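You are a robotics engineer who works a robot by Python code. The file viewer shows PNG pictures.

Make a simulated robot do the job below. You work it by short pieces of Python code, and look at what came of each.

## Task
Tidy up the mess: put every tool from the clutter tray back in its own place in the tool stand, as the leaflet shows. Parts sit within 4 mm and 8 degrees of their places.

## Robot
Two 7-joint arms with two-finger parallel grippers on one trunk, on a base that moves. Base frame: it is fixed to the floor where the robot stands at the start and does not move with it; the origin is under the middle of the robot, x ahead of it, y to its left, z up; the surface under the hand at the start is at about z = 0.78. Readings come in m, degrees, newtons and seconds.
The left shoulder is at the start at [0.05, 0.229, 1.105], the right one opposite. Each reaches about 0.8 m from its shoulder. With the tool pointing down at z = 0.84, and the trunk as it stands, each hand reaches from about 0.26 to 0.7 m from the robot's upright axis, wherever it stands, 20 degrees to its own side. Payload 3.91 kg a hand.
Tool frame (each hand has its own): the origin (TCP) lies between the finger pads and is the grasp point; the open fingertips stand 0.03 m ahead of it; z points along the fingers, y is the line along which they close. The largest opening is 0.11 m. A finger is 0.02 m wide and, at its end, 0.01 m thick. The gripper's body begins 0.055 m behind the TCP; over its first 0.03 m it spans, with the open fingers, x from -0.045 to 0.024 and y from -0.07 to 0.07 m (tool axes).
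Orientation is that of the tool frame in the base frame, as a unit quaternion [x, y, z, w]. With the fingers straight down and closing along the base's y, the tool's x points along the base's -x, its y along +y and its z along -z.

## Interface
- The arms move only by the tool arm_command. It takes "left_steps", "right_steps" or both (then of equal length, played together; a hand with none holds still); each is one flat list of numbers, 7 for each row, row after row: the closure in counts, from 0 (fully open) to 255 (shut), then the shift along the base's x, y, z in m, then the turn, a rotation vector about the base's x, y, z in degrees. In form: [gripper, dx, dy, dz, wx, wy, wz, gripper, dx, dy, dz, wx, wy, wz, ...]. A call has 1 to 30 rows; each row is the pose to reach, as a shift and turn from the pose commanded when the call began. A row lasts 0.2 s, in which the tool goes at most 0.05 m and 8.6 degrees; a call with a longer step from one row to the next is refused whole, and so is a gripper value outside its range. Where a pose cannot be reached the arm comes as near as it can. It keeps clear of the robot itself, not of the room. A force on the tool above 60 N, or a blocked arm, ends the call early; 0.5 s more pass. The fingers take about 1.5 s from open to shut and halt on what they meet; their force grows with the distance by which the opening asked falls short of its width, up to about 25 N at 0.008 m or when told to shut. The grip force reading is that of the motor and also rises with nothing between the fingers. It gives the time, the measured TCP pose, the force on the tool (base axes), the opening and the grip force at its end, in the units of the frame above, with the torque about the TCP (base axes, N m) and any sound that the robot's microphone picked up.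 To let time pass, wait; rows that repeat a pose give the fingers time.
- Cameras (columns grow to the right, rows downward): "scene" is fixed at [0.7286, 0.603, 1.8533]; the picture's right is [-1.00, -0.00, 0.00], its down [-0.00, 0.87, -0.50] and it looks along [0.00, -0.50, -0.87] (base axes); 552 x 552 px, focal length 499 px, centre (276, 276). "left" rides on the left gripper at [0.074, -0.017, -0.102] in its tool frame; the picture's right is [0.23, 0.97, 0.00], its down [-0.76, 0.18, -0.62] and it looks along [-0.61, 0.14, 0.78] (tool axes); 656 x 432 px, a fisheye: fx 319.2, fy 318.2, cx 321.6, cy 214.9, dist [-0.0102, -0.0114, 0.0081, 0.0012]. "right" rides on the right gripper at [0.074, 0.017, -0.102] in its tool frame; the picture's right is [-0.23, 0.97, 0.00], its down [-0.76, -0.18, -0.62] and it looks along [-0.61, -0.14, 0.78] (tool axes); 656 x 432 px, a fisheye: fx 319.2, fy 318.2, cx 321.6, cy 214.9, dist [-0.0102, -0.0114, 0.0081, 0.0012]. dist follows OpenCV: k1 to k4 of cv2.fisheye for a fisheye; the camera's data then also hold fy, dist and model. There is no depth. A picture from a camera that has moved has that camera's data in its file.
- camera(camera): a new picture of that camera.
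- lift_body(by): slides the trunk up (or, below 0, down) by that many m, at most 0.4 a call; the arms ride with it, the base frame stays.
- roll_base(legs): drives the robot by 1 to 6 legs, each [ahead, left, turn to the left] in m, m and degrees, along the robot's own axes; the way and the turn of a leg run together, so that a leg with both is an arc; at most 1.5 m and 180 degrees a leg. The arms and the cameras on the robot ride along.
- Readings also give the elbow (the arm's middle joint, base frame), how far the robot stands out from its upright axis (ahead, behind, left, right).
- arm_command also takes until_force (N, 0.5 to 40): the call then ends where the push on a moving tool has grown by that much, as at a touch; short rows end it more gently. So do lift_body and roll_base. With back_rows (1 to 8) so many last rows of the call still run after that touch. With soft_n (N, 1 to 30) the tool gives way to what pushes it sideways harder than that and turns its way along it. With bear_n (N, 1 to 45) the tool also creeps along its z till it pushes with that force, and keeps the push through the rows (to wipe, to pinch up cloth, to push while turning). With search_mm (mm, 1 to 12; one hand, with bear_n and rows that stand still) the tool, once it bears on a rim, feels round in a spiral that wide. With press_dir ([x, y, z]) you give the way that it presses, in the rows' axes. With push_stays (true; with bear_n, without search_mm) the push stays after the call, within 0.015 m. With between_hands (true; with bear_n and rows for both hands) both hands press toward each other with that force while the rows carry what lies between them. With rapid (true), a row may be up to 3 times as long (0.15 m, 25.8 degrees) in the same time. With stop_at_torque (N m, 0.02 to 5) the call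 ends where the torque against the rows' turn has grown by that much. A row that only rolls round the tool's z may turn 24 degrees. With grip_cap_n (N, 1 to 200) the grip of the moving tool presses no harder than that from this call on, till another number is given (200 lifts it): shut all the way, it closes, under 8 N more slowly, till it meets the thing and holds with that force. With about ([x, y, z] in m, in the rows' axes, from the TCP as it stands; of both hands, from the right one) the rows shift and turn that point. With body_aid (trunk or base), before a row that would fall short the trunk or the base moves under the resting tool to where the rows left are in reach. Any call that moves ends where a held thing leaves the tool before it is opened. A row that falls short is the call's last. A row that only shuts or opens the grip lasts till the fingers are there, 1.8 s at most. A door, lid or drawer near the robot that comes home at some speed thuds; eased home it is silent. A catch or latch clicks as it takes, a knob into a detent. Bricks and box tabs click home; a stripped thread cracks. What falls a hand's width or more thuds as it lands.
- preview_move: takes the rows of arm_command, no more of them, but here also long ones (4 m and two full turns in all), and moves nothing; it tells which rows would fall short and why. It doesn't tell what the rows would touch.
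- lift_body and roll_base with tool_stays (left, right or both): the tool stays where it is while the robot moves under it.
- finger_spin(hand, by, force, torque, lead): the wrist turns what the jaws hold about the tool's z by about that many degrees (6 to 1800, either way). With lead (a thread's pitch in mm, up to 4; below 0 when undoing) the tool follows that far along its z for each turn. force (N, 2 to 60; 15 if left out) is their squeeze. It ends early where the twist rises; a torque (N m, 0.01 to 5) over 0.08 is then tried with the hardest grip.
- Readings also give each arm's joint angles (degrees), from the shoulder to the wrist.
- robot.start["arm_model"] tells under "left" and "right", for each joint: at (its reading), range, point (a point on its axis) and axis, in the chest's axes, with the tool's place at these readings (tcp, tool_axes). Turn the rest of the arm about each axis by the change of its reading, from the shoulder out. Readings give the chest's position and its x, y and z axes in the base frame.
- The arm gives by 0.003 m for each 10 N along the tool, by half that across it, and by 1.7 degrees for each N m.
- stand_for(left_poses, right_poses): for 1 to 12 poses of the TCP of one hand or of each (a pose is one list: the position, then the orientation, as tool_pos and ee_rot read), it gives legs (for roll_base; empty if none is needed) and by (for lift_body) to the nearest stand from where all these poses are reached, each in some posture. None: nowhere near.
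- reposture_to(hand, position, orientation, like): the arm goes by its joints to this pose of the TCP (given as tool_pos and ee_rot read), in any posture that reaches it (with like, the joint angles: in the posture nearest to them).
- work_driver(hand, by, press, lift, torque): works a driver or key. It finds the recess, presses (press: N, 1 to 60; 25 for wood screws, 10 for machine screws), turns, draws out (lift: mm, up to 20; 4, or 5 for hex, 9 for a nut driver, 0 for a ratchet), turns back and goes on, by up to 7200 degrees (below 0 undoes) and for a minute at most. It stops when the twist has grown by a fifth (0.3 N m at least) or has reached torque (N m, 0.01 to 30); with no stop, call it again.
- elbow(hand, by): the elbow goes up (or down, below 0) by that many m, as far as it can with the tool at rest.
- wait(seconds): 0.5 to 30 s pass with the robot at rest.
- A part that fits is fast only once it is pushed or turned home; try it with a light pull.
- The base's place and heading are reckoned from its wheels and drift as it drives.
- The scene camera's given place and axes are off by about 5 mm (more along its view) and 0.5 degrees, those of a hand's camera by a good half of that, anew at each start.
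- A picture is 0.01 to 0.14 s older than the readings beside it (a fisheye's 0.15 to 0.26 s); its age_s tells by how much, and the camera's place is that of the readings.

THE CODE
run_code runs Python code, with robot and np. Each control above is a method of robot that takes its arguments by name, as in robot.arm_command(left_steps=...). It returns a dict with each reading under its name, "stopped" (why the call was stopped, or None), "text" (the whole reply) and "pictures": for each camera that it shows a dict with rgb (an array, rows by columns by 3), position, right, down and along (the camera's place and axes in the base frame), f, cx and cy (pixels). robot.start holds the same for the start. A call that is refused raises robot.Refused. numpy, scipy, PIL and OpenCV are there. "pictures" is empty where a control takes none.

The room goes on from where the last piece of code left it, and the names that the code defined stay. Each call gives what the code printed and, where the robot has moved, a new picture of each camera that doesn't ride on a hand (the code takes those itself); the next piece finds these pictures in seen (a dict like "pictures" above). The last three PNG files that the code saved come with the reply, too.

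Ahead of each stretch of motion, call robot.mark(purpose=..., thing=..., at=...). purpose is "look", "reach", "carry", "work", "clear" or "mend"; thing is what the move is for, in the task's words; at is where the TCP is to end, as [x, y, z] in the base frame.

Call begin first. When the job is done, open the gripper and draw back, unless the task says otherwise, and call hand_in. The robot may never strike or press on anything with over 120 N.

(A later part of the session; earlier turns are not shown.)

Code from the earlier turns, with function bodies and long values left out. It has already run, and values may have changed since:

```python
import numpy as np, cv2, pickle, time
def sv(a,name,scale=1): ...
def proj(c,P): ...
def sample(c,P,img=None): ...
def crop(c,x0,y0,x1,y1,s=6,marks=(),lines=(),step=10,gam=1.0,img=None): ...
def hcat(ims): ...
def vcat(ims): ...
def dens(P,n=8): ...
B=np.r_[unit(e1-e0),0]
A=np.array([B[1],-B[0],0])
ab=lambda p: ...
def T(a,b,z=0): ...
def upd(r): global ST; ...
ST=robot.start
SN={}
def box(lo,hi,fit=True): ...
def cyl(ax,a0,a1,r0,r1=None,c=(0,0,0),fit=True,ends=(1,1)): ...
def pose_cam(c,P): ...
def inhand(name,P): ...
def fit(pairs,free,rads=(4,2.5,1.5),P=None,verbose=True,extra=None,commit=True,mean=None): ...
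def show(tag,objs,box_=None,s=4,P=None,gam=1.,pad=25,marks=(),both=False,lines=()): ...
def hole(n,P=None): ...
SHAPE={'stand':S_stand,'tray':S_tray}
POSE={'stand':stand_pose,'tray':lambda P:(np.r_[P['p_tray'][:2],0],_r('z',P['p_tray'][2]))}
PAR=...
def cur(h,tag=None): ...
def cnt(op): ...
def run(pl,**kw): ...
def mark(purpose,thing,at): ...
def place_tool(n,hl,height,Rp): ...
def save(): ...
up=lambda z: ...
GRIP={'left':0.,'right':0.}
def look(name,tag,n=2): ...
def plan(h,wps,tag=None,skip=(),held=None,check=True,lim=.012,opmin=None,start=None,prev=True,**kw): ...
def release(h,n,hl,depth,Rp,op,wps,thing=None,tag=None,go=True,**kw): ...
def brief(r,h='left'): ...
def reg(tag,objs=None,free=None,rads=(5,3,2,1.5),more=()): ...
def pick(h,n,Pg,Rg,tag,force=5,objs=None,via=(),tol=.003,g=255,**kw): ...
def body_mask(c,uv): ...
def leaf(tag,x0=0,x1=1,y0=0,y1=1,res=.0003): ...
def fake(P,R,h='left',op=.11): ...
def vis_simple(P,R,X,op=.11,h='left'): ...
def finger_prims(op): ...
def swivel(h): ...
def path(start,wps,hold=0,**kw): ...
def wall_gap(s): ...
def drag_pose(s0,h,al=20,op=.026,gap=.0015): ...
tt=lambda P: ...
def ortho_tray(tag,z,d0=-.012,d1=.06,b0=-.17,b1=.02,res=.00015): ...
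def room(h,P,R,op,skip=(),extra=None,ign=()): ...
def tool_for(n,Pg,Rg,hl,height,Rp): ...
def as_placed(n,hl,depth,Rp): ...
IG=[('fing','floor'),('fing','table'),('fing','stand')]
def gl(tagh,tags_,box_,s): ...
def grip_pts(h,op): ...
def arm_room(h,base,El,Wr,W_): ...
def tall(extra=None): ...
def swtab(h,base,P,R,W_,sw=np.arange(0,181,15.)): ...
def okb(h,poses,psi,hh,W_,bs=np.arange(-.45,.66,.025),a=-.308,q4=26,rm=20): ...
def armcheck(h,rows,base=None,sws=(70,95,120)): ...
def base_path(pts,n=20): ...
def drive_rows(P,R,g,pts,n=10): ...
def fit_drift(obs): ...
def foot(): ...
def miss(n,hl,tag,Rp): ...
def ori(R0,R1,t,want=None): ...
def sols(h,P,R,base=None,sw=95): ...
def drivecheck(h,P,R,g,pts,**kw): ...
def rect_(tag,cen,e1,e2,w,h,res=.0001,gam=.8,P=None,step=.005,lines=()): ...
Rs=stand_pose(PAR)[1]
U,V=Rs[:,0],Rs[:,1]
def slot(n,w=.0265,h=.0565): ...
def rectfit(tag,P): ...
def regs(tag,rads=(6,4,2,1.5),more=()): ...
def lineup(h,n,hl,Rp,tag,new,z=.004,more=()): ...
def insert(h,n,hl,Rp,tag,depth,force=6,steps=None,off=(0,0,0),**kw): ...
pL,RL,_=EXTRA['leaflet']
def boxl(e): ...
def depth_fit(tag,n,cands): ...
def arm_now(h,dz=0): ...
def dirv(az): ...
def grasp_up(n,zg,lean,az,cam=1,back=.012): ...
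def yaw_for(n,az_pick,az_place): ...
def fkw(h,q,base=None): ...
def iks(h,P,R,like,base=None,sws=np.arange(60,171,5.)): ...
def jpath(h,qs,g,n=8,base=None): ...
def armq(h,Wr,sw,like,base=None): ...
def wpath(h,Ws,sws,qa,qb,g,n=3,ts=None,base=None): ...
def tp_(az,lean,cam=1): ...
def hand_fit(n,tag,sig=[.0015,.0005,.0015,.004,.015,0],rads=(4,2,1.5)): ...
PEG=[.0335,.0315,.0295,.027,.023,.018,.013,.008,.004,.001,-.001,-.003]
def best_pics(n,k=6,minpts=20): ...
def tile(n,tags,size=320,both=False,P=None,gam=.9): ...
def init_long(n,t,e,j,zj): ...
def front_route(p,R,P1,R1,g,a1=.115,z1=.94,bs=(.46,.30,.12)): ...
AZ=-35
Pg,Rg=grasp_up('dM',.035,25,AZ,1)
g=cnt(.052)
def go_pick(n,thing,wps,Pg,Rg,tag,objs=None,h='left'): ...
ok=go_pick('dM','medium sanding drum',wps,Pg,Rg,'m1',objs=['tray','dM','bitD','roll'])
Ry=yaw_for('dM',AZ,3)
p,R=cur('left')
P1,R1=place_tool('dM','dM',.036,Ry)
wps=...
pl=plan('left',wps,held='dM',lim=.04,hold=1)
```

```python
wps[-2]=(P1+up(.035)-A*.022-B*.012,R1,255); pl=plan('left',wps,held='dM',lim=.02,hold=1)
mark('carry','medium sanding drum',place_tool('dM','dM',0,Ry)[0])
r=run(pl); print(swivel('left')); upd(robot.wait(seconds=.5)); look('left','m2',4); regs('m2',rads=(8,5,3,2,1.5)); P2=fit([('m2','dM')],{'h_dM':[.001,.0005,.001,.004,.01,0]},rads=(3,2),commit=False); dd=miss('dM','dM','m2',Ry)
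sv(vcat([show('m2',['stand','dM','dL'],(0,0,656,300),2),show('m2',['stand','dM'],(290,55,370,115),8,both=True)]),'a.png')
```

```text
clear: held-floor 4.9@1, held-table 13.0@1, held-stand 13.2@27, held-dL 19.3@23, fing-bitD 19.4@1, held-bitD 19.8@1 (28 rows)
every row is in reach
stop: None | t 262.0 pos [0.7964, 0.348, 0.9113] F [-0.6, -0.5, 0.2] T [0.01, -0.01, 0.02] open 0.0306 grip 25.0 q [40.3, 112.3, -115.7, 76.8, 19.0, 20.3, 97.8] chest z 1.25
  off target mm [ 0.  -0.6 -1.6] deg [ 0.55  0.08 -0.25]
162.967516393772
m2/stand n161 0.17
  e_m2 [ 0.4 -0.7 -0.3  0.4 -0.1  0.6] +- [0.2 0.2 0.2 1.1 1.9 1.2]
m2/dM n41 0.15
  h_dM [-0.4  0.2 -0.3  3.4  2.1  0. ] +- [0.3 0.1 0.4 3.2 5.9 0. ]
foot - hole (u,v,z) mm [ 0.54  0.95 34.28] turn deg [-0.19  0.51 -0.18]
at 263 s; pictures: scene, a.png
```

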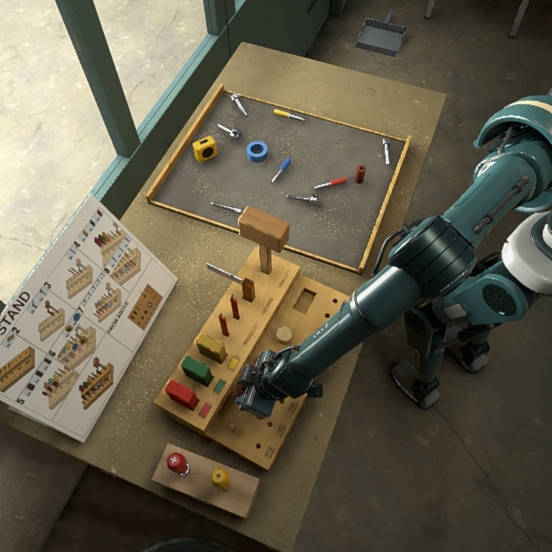

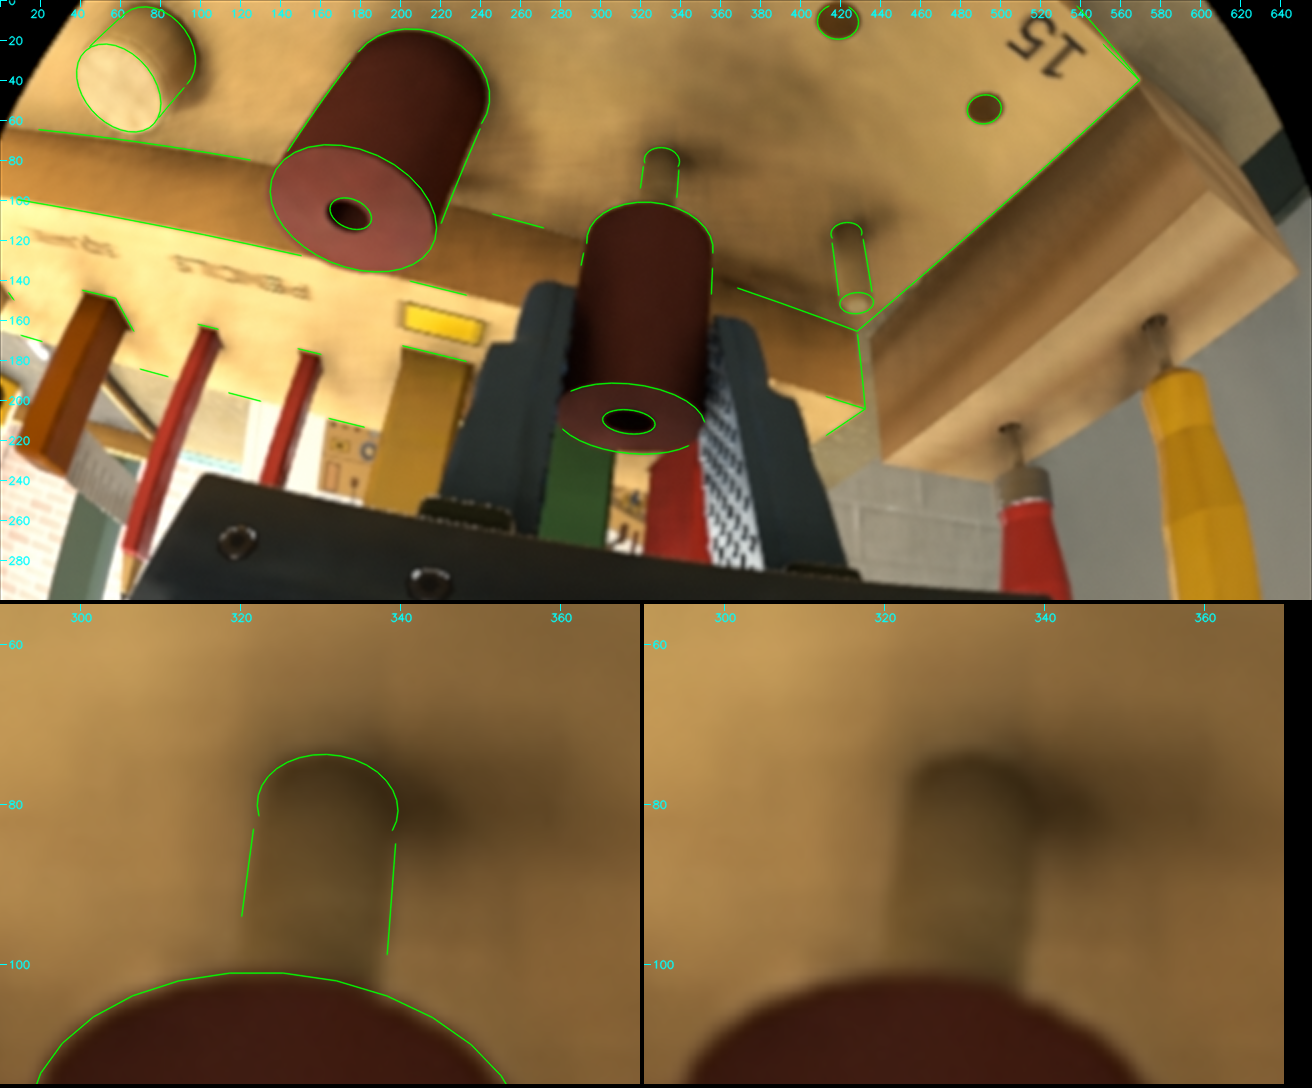

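```python
r=insert('left','dM','dM',Ry,'m2',0,force=6,steps=PEG[1:],off=U*.0001)
if r['foot']<.003:
    r=release('left','dM','dM',0,Ry,.044,[up(.04)-A*.01],'medium sanding drum'); save()
    look('left','m3',3); regs('m3'); sv(show('m3',['stand','dM','dL'],(0,0,656,300),2),'a.png')
    W_=tall()
    for az in (-15,-30,-45,-60):
        Pg,Rg=grasp_up('dS',.035,25,az,1); print(az,room('left',Pg,Rg,.044,skip=('dS',),ign=IG))
    for az2 in (-10,0,10,20):
        Pd,Rd=tool_for('dS',Pg,Rg,'dS',0,yaw_for('dS',az,az2)); print(az2,room('left',Pd,Rd,.036,skip=('dS',))); sols('left',Pd,Rd,sw=150)
```

```text
clear: all over 8 mm (5 rows)
stop: stopped in row 11 (left hand): the force on the tool changed by as much as was asked; the  | t 265.2 pos [0.7955, 0.3486, 0.8781] F [-4.1, -0.5, 1.0] T [0.04, 0.07, -0.01] open 0.0306 grip 24.6 q [49.3, 107.9, -125.7, 72.2, 24.3, 20.6, 92.9] chest z 1.2499
  off target mm [-0.8  0.1  4.2] deg [-0.14  0.22  0.3 ]
foot height mm 1.1
clear: fing-dM 5.7@1 (5 rows)
stop: None | t 266.8 pos [0.7881, 0.3531, 0.9187] F [0.2, -1.0, 1.3] T [-0.03, 0.0, -0.02] open 0.0434 grip 0.0 q [40.3, 114.3, -116.4, 78.1, 20.4, 21.3, 96.4] chest z 1.25
  off target mm [2.  1.  0.6] deg [ 0.04  0.11 -0.11]
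m3/stand n175 0.22
  e_m3 [ 0.2  0.1 -1.1  1.9 -3.2  1. ] +- [0.2 0.2 0.2 1.1 1.8 1.2]
-15 (20.7, 'fing', 'nR')
-30 (17.4, 'fing', 'nR')
-45 (13.9, 'fing', 'nR')
-60 (10.4, 'fing', 'nR')
-10 (13.0, 'fing', 'stand')
[]
0 (13.0, 'fing', 'stand')
[[92, 108, -154, 46, -6, 37, 109]]
10 (11.2, 'fing', 'dM')
[[85, 109, -147, 52, 170, -29, -58], [85, 109, -147, 52, -10, 29, 122]]
20 (9.2, 'fing', 'dM')
[[80, 109, -142, 57, 161, -23, -40], [80, 109, -142, 57, -19, 23, 140]]
at 267 s; pictures: scene, a.png
```

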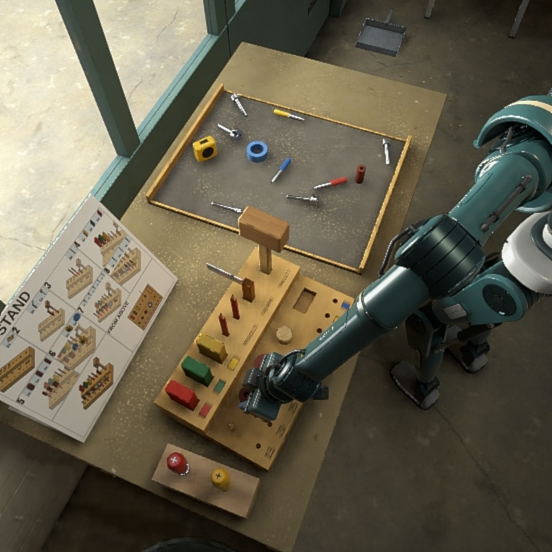

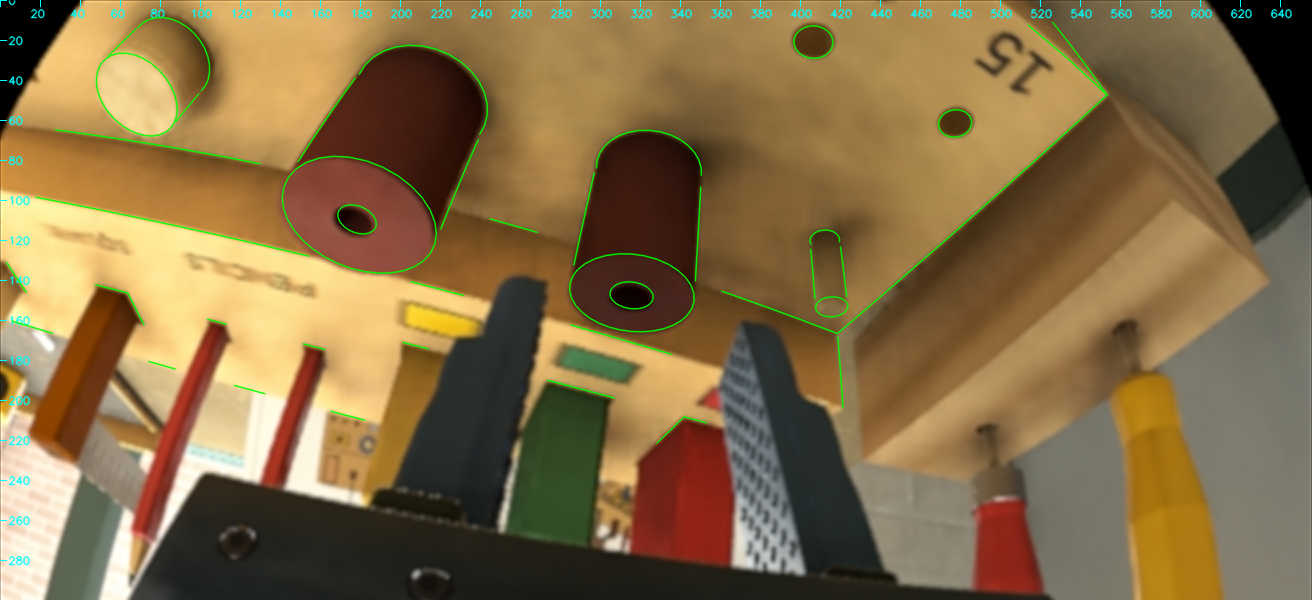

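```python
AZ=-20; Pg,Rg=grasp_up('dS',.035,25,AZ,1); g=cnt(.044); p,R=cur('left')
wps=[(T(.135,.53,.935),R,g)]+front_route(p,R,Pg,Rg,g,z1=.935,bs=(.40,.28,.12))+[(Pg+up(.07)+B*.04-A*.01,Rg,g),(Pg+up(.035),Rg,g,.7)]
pl=plan('left',wps+[(Pg,Rg,g)],lim=.04); armcheck('left',pl['rows'],sws=(70,100,130))
```

```text
clear: fing-dS 5.3@20, fing-dM 16.6@1, fing-dL 18.2@2, fing-nR 19.5@22, fing-floor 19.9@22, fing-table 28.0@22 (22 rows)
every row is in reach
arm room by swivel (70, 100, 130) [ 55.  96. 148.] rows [19 22 10] swivel now 163
at 267 s; pictures: scene
```

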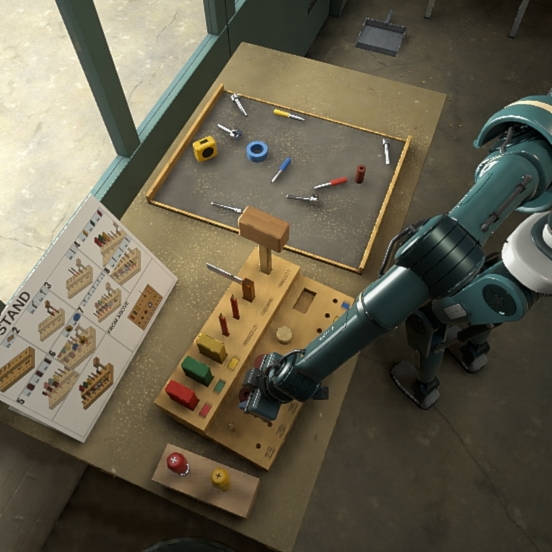

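```python
wps[-2]=(Pg+up(.07)+B*.02-A*.01,Rg,g)
ok=go_pick('dS','small sanding drum',wps,Pg,Rg,'s1',objs=['tray','dS','roll'])
if ok:
    t3=pick('left','dS',Pg,Rg,'s1',objs=['tray','dS','roll'],tol=.004)
    if t3:
        hand_fit('dS',t3); sv(show(t3,['dS'],(200,60,460,260),2.4,both=True),'b.png')
        Ry=yaw_for('dS',AZ,10); p,R=cur('left'); P1,R1=place_tool('dS','dS',.036,Ry)
        wps=[(p+up(.06),R,255,.8)]+front_route(p,R,P1,R1,255,z1=.945,bs=(.12,.30,.46,.56))+[(P1+up(.035)-A*.022-B*.012,R1,255),(P1,R1,255,.5)]
        pl=plan('left',wps+[place_tool('dS','dS',0,Ry)+(255,)],held='dS',lim=.04); armcheck('left',pl['rows'],sws=(60,80,110))
```

```text
stop: None | t 271.8 pos [0.5281, -0.2753, 0.8752] F [-0.4, -0.7, -0.7] T [0.02, 0.01, 0.01] open 0.0434 grip 0.1 q [48.9, 42.8, -81.6, 112.6, 29.3, -80.9, 87.4] chest z 1.2506
  off target mm [-1.5  0.4 -0.2] deg [-0.36 -0.09  0.19]
swivel 76
s1/tray n3 0.38; s1/dS n59 0.19; s1/roll n21 0.17
  e_s1 [ 0.9  0.2 -0.4  0.4 -0.1 -1.3] +- [0.3 0.2 0.3 1.8 1.4 1. ]
hand - grasp [-0.9  0.8 34.6]
s1/dS n59 0.22
  p_dS [ 520.  -297.6   -0. ] +- [ 0.1  0.1 10. ]
clear: fing-dS 10.0@2 (4 rows)
stop: None | t 273.6 pos [0.5291, -0.2751, 0.8409] F [0.0, 0.1, -0.2] T [-0.01, -0.02, -0.02] open 0.0434 grip 0.1 q [46.0, 41.0, -82.7, 107.4, 26.4, -77.0, 87.3] chest z 1.2506
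  off target mm [-0.5  0.6  0.5] deg [ 0.18 -0.06  0.06]
s1d/tray n5 0.38; s1d/dS n58 0.25
  e_s1d [ 0.5 -0.4  1.4  0.3 -0.4 -0.4] +- [0.3 0.2 0.2 1.9 1.9 1.9]
left to go mm [ 0.2 -0.1 -2.1]
part shift [-0.1  0.1  0. ]
stop: None | t 274.4 pos [0.5294, -0.2752, 0.8409] F [0.3, 0.8, -0.4] T [-0.01, -0.05, 0.0] open 0.022 grip 25.0 q [46.0, 41.0, -82.7, 107.3, 26.4, -76.9, 87.2] chest z 1.2506
s1dg/tray n6 0.45
  e_s1dg [ 0.6 -0.2 -0.2 -0.  -0.1  0.1] +- [0.7 1.4 1.4 2.  2.  1.9]
in hand [0.015  0.     0.0497]
s1dg/dS n39 0.29
  h_dS [ 0.3  0.2 -1.3 -0.3  7.4  0. ] +- [0.5 0.1 0.6 3.4 8.  0. ]
clear: held-stand -0.0@26, held-floor 4.4@1, fing-stand 5.8@25, held-table 12.5@1, fing-dM 17.9@26, held-dM 19.9@21, held-dL 20.9@19, held-nR 23.3@1, fing-nR 23.5@1, fing-floor 23.8@1, fing-table 31.9@1, body-sdY 34.9@26 (26 rows)
every row is in reach
arm room by swivel (60, 80, 110) [75. 52. 97.] rows [ 4  4 26] swivel now 76
at 274 s; pictures: scene, a.png, b.png
```

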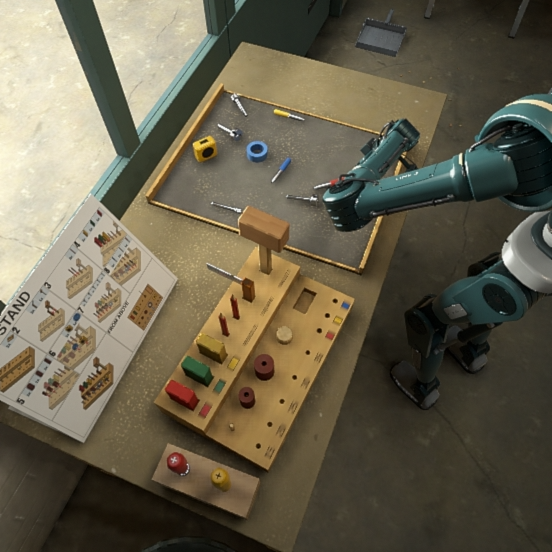

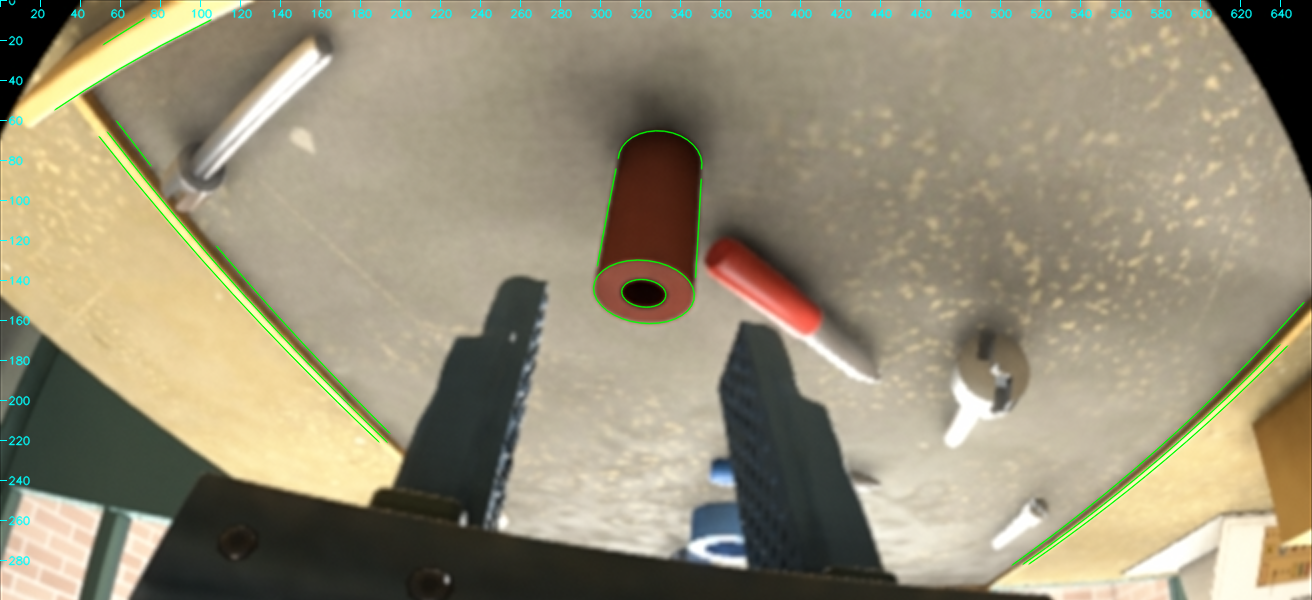

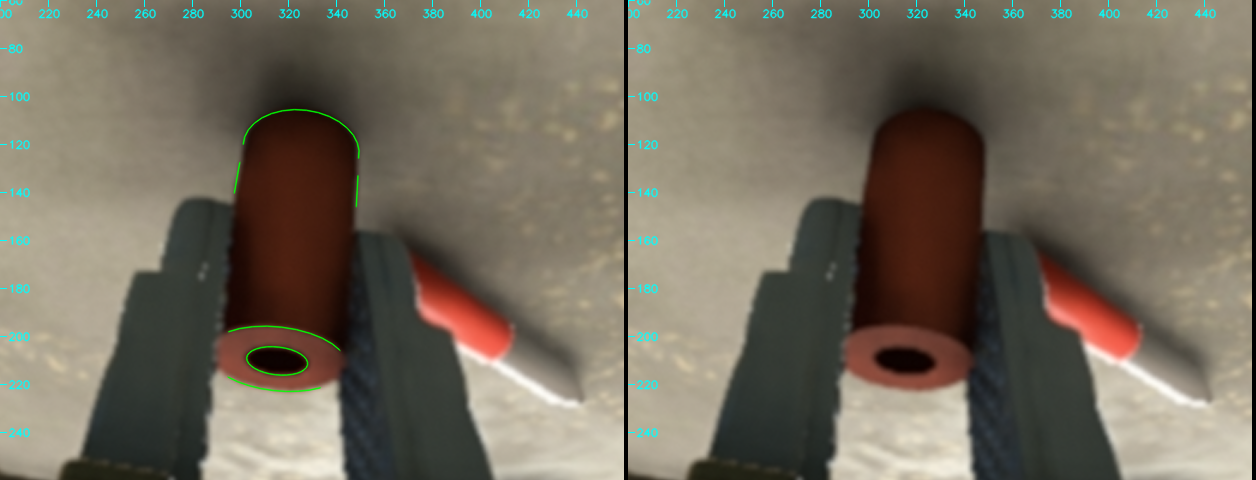

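```python
pl=plan('left',wps,held='dS',lim=.015,hold=1,prev=False)
mark('carry','small sanding drum',place_tool('dS','dS',0,Ry)[0])
r=run(pl); print(swivel('left')); upd(robot.wait(seconds=.5)); look('left','s2',4); regs('s2',rads=(8,5,3,2,1.5),more=['dM']); P2=fit([('s2','dS')],{'h_dS':[.001,.0005,.001,.004,.01,0]},rads=(3,2),commit=False); dd=miss('dS','dS','s2',Ry)
sv(vcat([show('s2',['stand','dS','dM','dL'],(0,0,656,300),2),show('s2',['stand','dS'],(290,55,370,115),8,both=True)]),'a.png')
```

```text
clear: held-floor 4.4@1, held-stand 10.3@25, held-table 12.5@1 (26 rows)
stop: None | t 279.9 pos [0.8249, 0.4007, 0.9113] F [-0.4, -0.2, 0.1] T [-0.02, -0.02, 0.01] open 0.0222 grip 24.5 q [36.5, 104.2, -122.4, 59.2, 31.8, 30.8, 99.7] chest z 1.2502
  off target mm [-1.2 -2.8 -0.9] deg [-0.16 -0.08 -0.14]
174.93802481791533
s2/stand n76 0.18; s2/dM n60 0.29
  e_s2 [ 0.7 -0.2 -0.  -1.  -7.  -0.2] +- [0.2 0.1 0.2 1.2 2.3 1.8]
s2/dS n36 0.38
  h_dS [ 0.6  0.2 -1.5 -0.4  8.3  0. ] +- [0.3 0.1 0.5 3.5 7.8 0. ]
foot - hole (u,v,z) mm [ 2.93  0.87 35.16] turn deg [ 0.56 -0.02 -0.18]
at 280 s; pictures: scene, a.png
```

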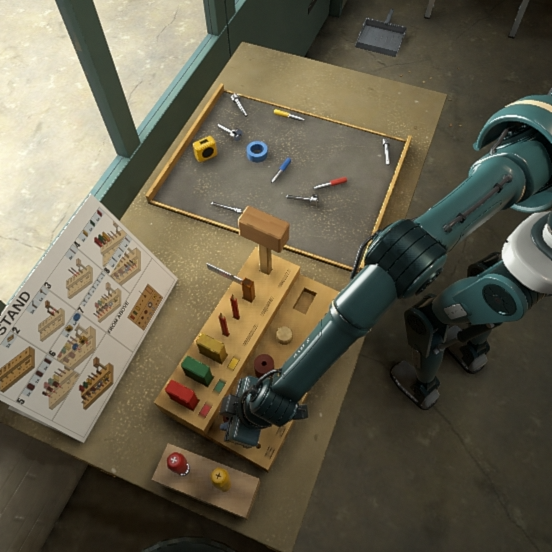

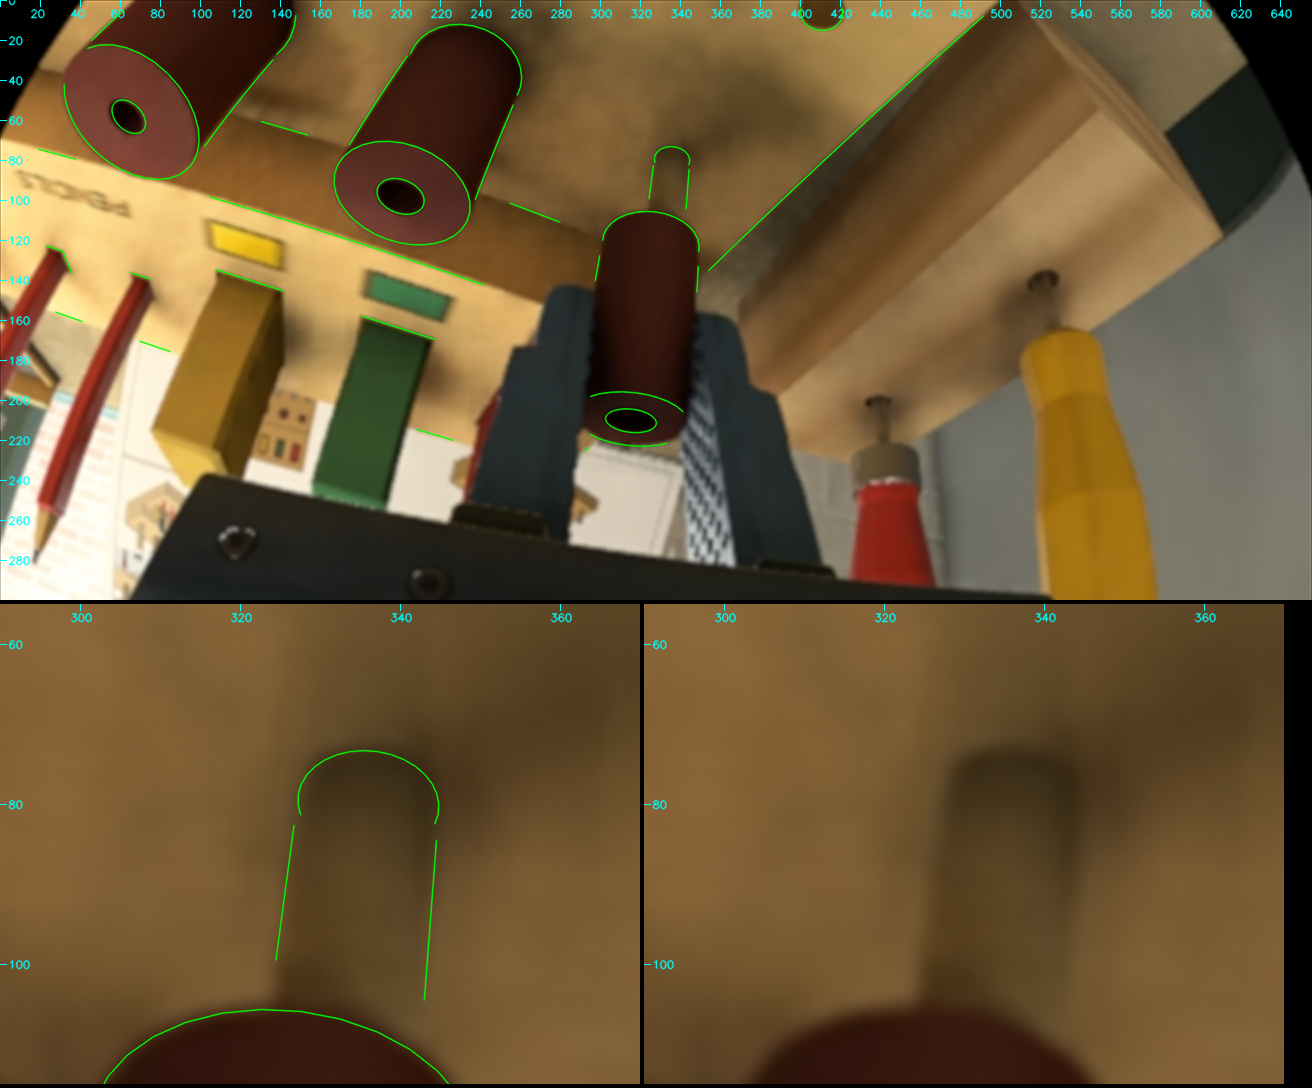

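```python
r=insert('left','dS','dS',Ry,'s2',0,force=6,steps=[.034,.033]+PEG[1:],off=U*.0003)
if r['foot']<.003:
    r=release('left','dS','dS',0,Ry,.036,[up(.04)-A*.01],'small sanding drum'); save()
look('left','s3',3); regs('s3',more=['dM']); sv(show('s3',['stand','dS','dM','dL'],(0,0,656,300),2),'a.png')
```

```text
clear: fing-stand 5.6@5 (6 rows)
stop: stopped in row 7 (left hand): the force on the tool changed by as much as was asked; the c | t 282.3 pos [0.8253, 0.4035, 0.9045] F [-2.0, -0.1, -1.2] T [-0.07, 0.17, 0.02] open 0.0222 grip 25.2 q [36.4, 102.2, -124.3, 56.9, 32.9, 32.0, 100.1] chest z 1.2501
  off target mm [-0.6  0.3 31.3] deg [ 0.19  0.83 -0.2 ]
foot height mm 28.2
s3/stand n69 0.19; s3/dM n59 0.24
  e_s3 [ 1.   0.3 -1.8 -0.9 -5.  -1.5] +- [0.2 0.1 0.2 1.1 2.2 1.8]
at 282 s; pictures: scene, a.png
```

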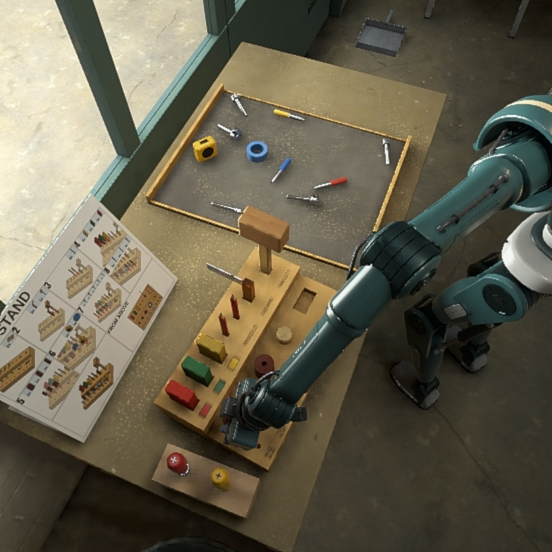

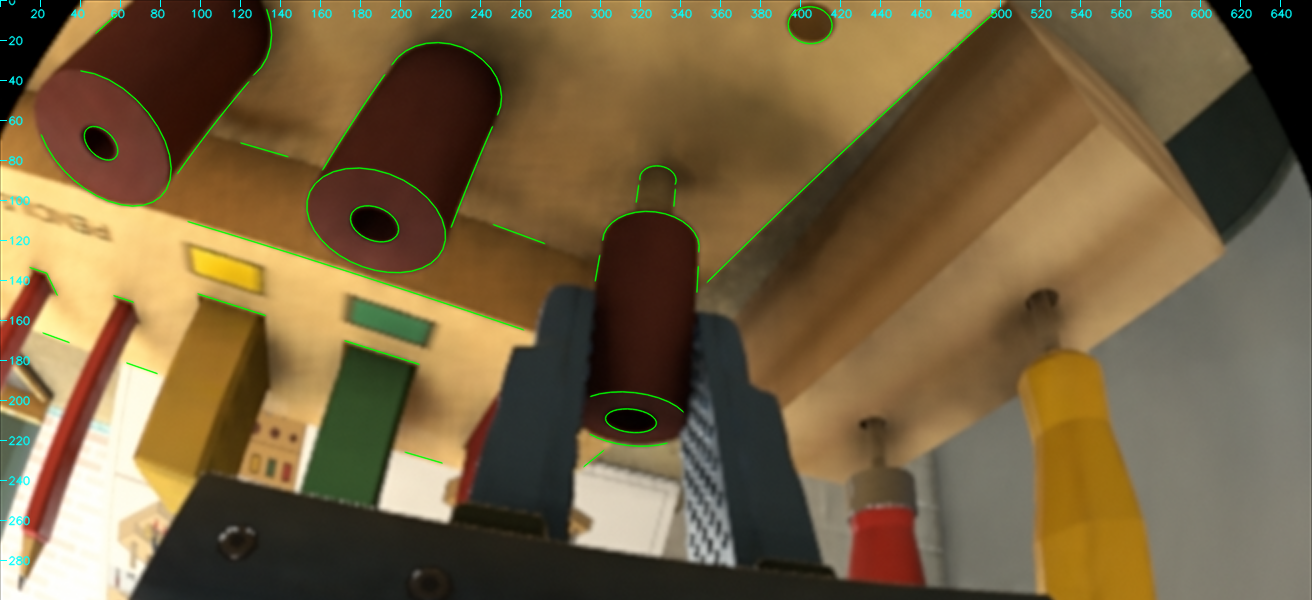

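```python
upd(robot.wait(seconds=.5)); brief(ST); F=np.array(ST['left_force']); print('F u,v',F@U,F@V)
look('left','s3',4); regs('s3',more=['dM']); dd=miss('dS','dS','s3',Ry)
```

```text
stop: None | t 282.8 pos [0.8254, 0.4036, 0.9045] F [-3.3, -1.5, -0.9] T [-0.08, 0.1, 0.01] open 0.0222 grip 24.9 q [36.4, 102.3, -124.2, 56.9, 32.9, 32.1, 100.1] chest z 1.2502
F u,v 2.8484845330254496 -2.2419045173947048
s3/stand n71 0.19; s3/dM n59 0.35
  e_s3 [ 0.8  0.2  0.1 -0.1 -7.5 -0.8] +- [0.2 0.1 0.2 1.2 2.3 1.8]
foot - hole (u,v,z) mm [ 0.12 -0.59 28.49] turn deg [-0.35 -0.12 -0.26]
at 283 s; pictures: scene
```

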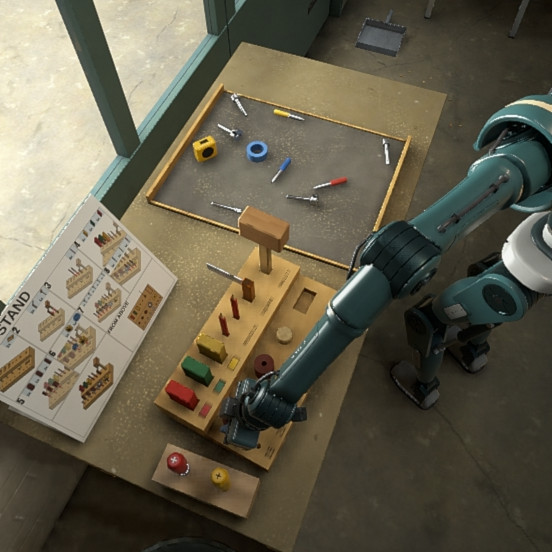

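```python
def push_on(h,n,hl,tag,side,zs,force=8,**kw):
    """from where it stands: shift by side, then straight down to the foot heights zs"""
    s=cur(h,tag)+(GRIP[h],); h0=(s[0]+s[1]@inhand(n,PAR)[0]-hole(hl))[2]; rows=[(s[0]+side+up(z-h0),s[1],GRIP[h]) for z in zs if z<h0]
    r=run(dict(h=h,rows=rows,start=s),until_force=force,**kw); p,R=cur(h); r['foot']=(p+R@inhand(n,PAR)[0]-hole(hl))[2]; print('foot height mm',round(r['foot']*1e3,1)); return r
r=push_on('left','dS','dS','s3',U*.0008-V*.0007,[.027,.025,.021,.016,.011,.006,.003,.001,-.001,-.003])
if r['foot']<.003:
    r=release('left','dS','dS',0,Ry,.036,[up(.04)-A*.01],'small sanding drum'); save()
look('left','s4',3); regs('s4',more=['dM']); sv(show('s4',['stand','dS','dM','dL'],(0,0,656,300),2),'a.png')
```

```text
stop: stopped in row 10 (left hand): the force on the tool changed by as much as was asked; the  | t 285.7 pos [0.8255, 0.4035, 0.8774] F [-4.1, -1.2, 2.3] T [-0.09, 0.06, -0.01] open 0.0222 grip 25.5 q [37.3, 95.8, -132.8, 52.5, 46.3, 33.9, 93.3] chest z 1.2527
  off target mm [0.7 0.3 4.2] deg [ 0.25  0.21 -0.03]
foot height mm 1.2
clear: fing-dS 5.3@3, fing-dM 11.0@1 (5 rows)
stop: None | t 288.2 pos [0.8158, 0.4069, 0.9179] F [-0.4, 0.1, 1.0] T [-0.02, 0.01, 0.02] open 0.0361 grip 0.0 q [32.9, 105.1, -121.3, 60.8, 34.8, 31.3, 97.3] chest z 1.2528
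  off target mm [-0.3 -0.1  0.5] deg [-0.04 -0.11  0.11]
s4/stand n73 0.17; s4/dM n59 0.30
  e_s4 [ 0.1  0.3 -0.3 -0.8 -7.  -0.1] +- [0.2 0.2 0.2 1.2 2.3 1.6]
at 288 s; pictures: scene, a.png
```

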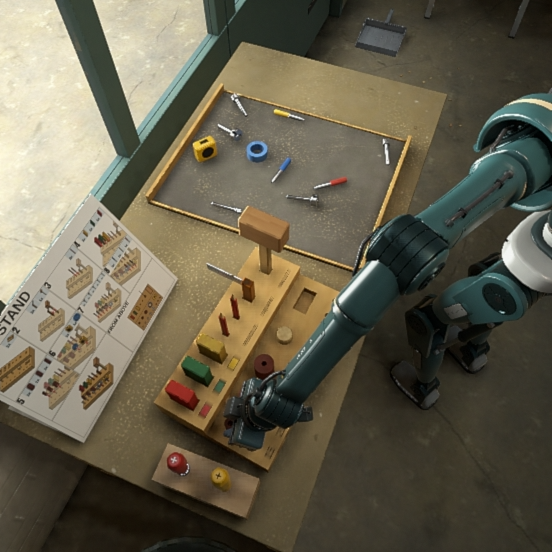

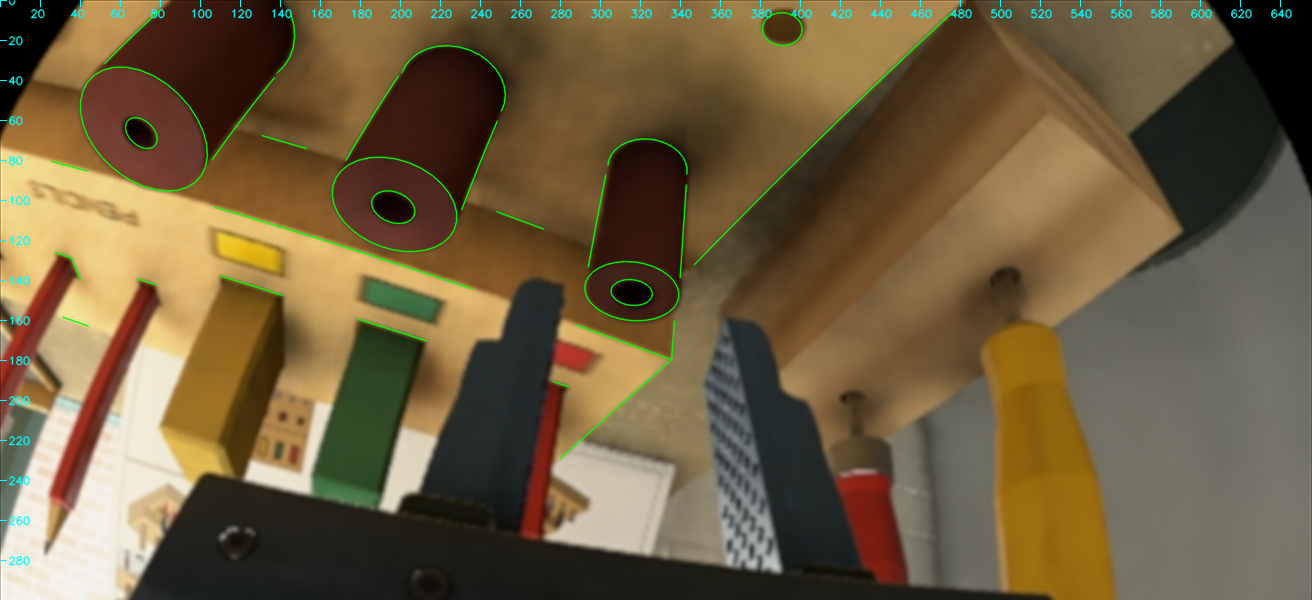

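```python
bp=best_pics('tape',14,15); print(bp)
tg=[t for _,t in bp]
sel=[t for t in ['pf2','pf3','pf5','pf6','r1','r2','g1','y1','m1','y3','sq7','R1'] if t in SN]
ims=[]
for t in sel:
    c=SN[t]; cam=pose_cam(c,PAR); p_=POSE['tape'](PAR)[0]+up(.026); m=proj(cam,p_); w=.055/np.linalg.norm(cam['position']-p_)*c['f']
    a=crop(c,m[0]-w,m[1]-w,m[0]+w,m[1]+w,320/(2*w),step=0,gam=.9)[:319,:319].copy(); cv2.putText(a,t+str(np.round((cam['position']-p_)@POSE['tape'](PAR)[1],2)),(5,310),0,.5,(0,255,255),1); ims.append(a)
sv(vcat([hcat(ims[i:i+4]) for i in range(0,len(ims),4)]),'a.png')
def leaf(tag,x0,y0,x1,y1,res=.0002):
    cam=pose_cam(SN[tag],PAR); xs=np.arange(x0,x1,res); ys=np.arange(y1,y0,-res); X=pL+xs[None,:,None]*RL[:,0]+ys[:,None,None]*RL[:,1]; return np.clip(sample(cam,X),0,255).astype(np.uint8)
sv(leaf('lf1',0,0,.42,.297,.0003),'b.png')
```

```text
[(0.33, 'r2'), (0.403, 'y1'), (0.404, 'pf1'), (0.406, 'r1'), (0.409, 'r5'), (0.423, 'g1'), (0.483, 'sq6'), (0.55, 'm1d'), (0.55, 'm1dg'), (0.556, 'm1'), (0.558, 'sq7'), (0.582, 'ma3'), (0.615, 'sq8'), (0.632, 'ma2')]
at 288 s; pictures: a.png, b.png
```

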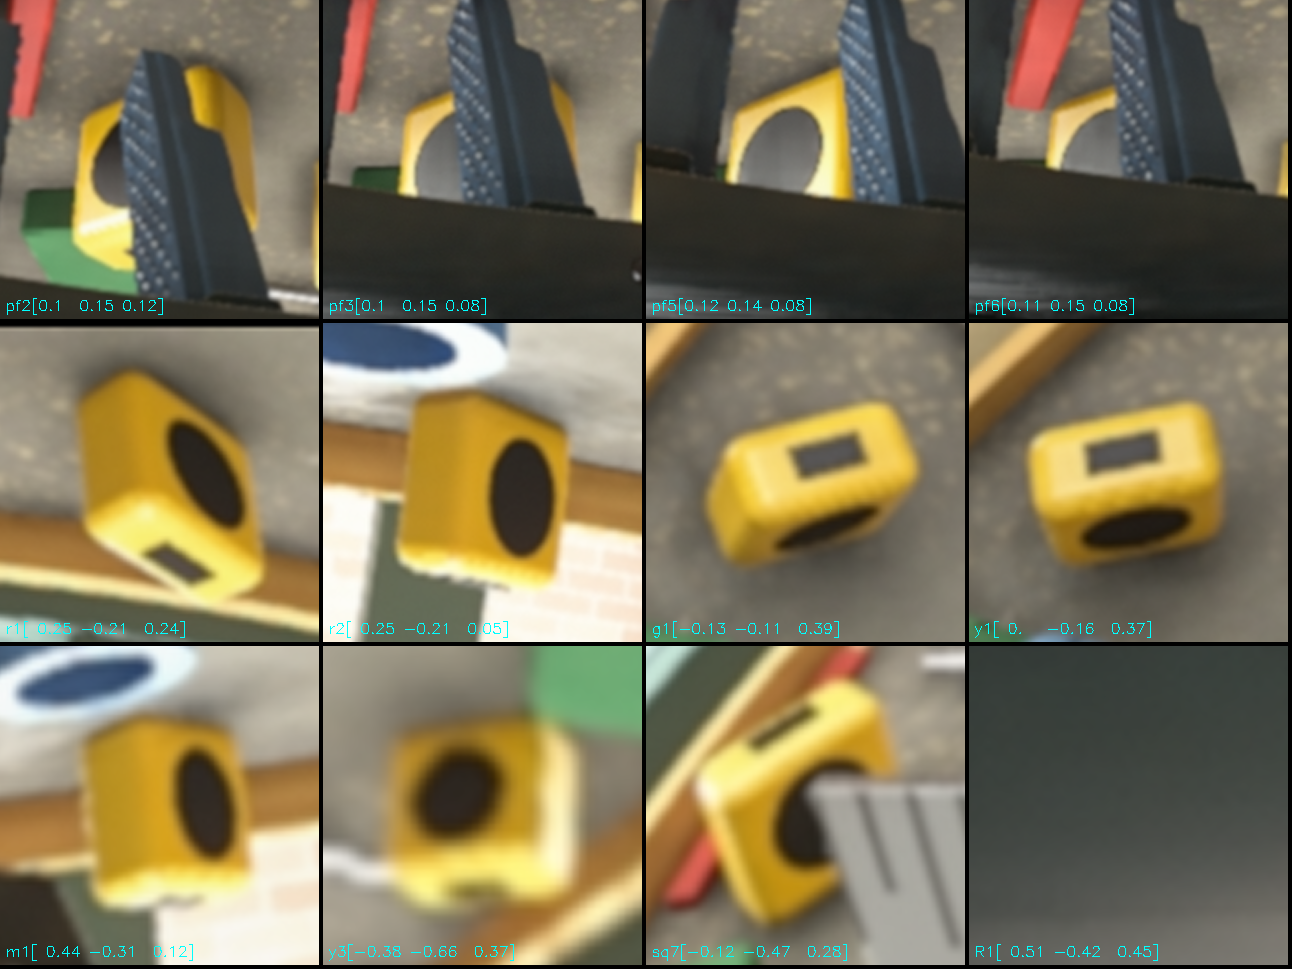

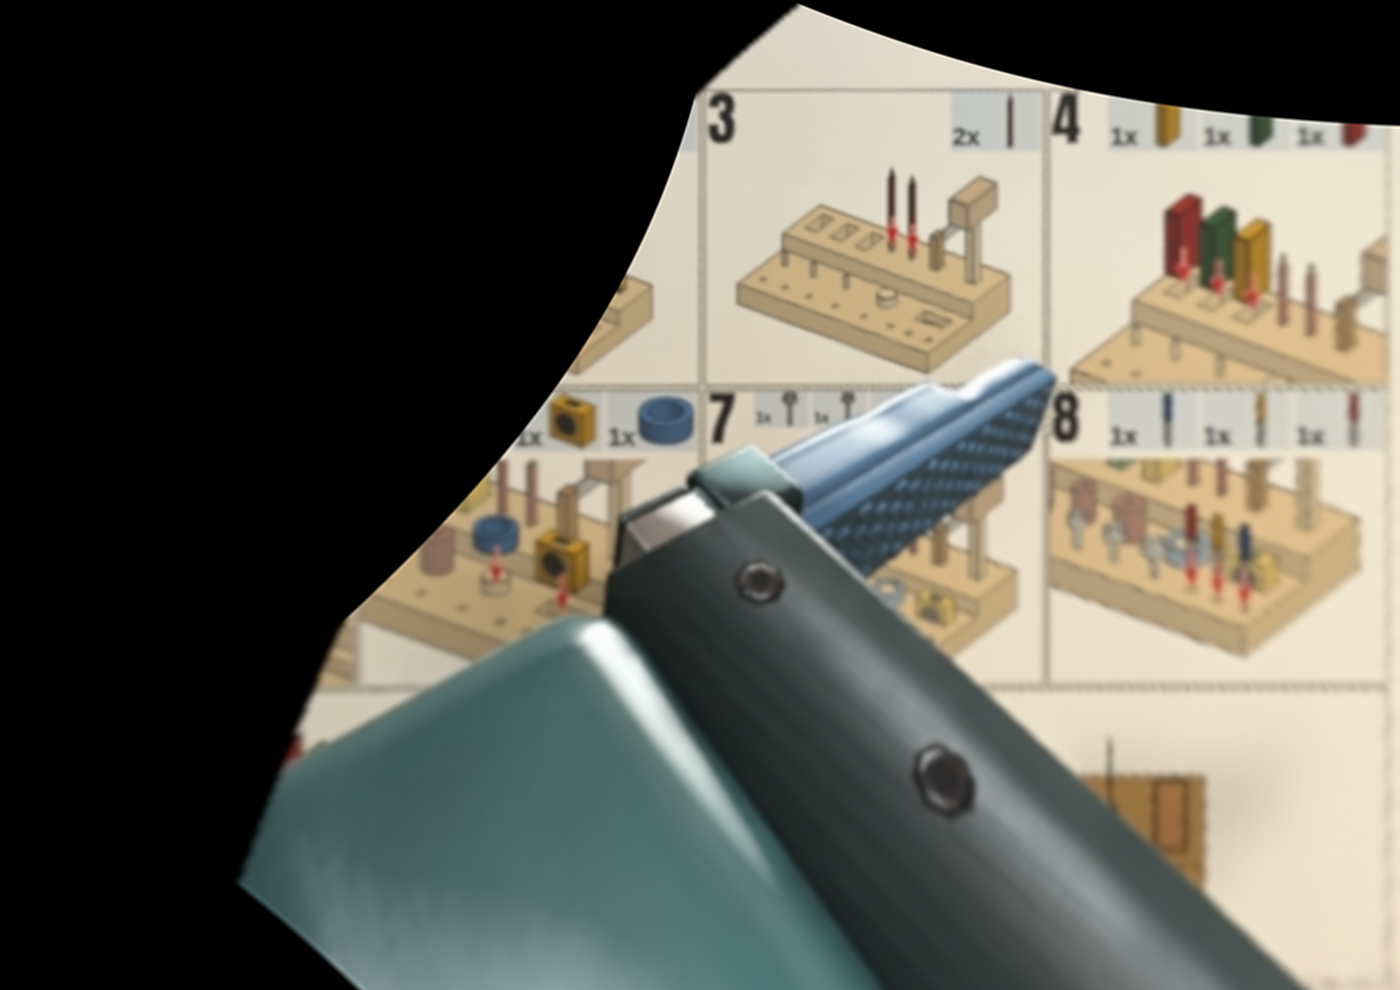

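```python
def S_tape(P):
    L,W,H,r,rd,zd=P['f_tape']; x,y=L/2-r,W/2-r; pr=[box([-L/2,-y,r],[L/2,y,H-r],fit=False),box([-x,-W/2,r],[x,W/2,H-r],fit=False),box([-x,-y,0],[x,y,H],fit=False)]
    for s in (-1,1):
        for z in (r,H-r): pr+=[cyl(0,-x,x,r,c=(0,s*y,z),ends=(0,0)),cyl(1,-y,y,r,c=(s*x,0,z),ends=(0,0))]
        for t in (-1,1): pr.append(cyl(2,r,H-r,r,c=(s*x,t*y,0),ends=(0,0)))
    pr.append(cyl(1,-W/2-.0002,W/2+.0002,rd,c=(0,0,zd)))
    return pr
SHAPE['tape']=S_tape; PAR['f_tape']=np.array([.06,.032,.056,.005,.0175,.028])
TV=['r2','y1','pf1','r1','g1','g2','sq7','m1','pf2','pf5','r3','y2']
P2=fit([(t,'tape') for t in TV],{'f_tape':[.001,.001,.003,.0015,.002,.002],'p_tape':[.002,.002,.03]},rads=(4,3,2,1.5),commit=False)
ims=[tile('tape',['r2','y1','pf1','r1'],P=P2)]
o=[]
for t in ('y6','sq8','ma3','d2'):
    cam=pose_cam(SN[t],PAR); m=proj(cam,hole('tape')); w=.045/np.linalg.norm(cam['position']-hole('tape'))*320
    ls=[proj(cam,dens(slot('tape',.0615,.0333)-up(z))) for z in (0,.02,.03)]
    o.append(vcat([crop(SN[t],m[0]-w,m[1]-w,m[0]+w,m[1]+w,320/(2*w),lines=ls,gam=.6,step=0)[:319,:319],crop(SN[t],m[0]-w,m[1]-w,m[0]+w,m[1]+w,320/(2*w),gam=.6,step=0)[:319,:319]]))
sv(vcat(ims+[hcat(o)]),'a.png')
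print([(t,np.round(Rs.T@(pose_cam(c,PAR)['position']-hole('tape')),2).tolist()) for t,c in SN.items() if c['name']=='left' and 'where' in c and np.linalg.norm(pose_cam(c,PAR)['position']-hole('tape'))<.4 and body_mask(c,proj(pose_cam(c,PAR),hole('tape'))[None])[0]])
```

```text
r2/tape n81 0.42; y1/tape n84 0.36; pf1/tape n92 0.21; r1/tape n64 0.50; g1/tape n93 0.33; g2/tape n46 0.28; sq7/tape n78 0.32; m1/tape n79 0.57; pf2/tape n52 0.16; pf5/tape n20 0.23; r3/tape n58 0.69; y2/tape n19 1.09
  f_tape [58.9 31.3 57.6  7.2 19.  30.7] +- [0.2 0.2 0.1 0.2 0.1 0.2]
  p_tape [  945.3  -382.1 -2581.8] +- [0.1 0.1 5.1]
[('sq8', [-0.14, 0.13, 0.27]), ('sq9', [-0.16, 0.12, 0.23]), ('sq10', [-0.15, 0.12, 0.17]), ('ma0', [-0.2, 0.12, 0.23]), ('ma1', [0.24, -0.12, 0.13]), ('ma1d', [0.24, -0.12, 0.06]), ('ma1dg', [0.24, -0.12, 0.06]), ('pn2', [-0.22, 0.12, 0.23]), ('pn3', [-0.22, 0.12, 0.17]), ('pf9', [-0.26, 0.13, 0.24]), ('pf10', [-0.26, 0.12, 0.23]), ('pf11', [-0.27, 0.12, 0.22]), ('pf12', [-0.27, 0.12, 0.22]), ('pf13', [-0.26, 0.12, 0.16]), ('y0', [-0.29, 0.12, 0.24]), ('y4', [-0.36, 0.09, 0.14]), ('y5', [-0.36, 0.09, 0.14]), ('y6', [-0.36, 0.09, 0.13]), ('y7', [-0.36, 0.09, 0.13]), ('y8', [-0.36, 0.09, 0.09])]
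at 288 s; pictures: a.png
```

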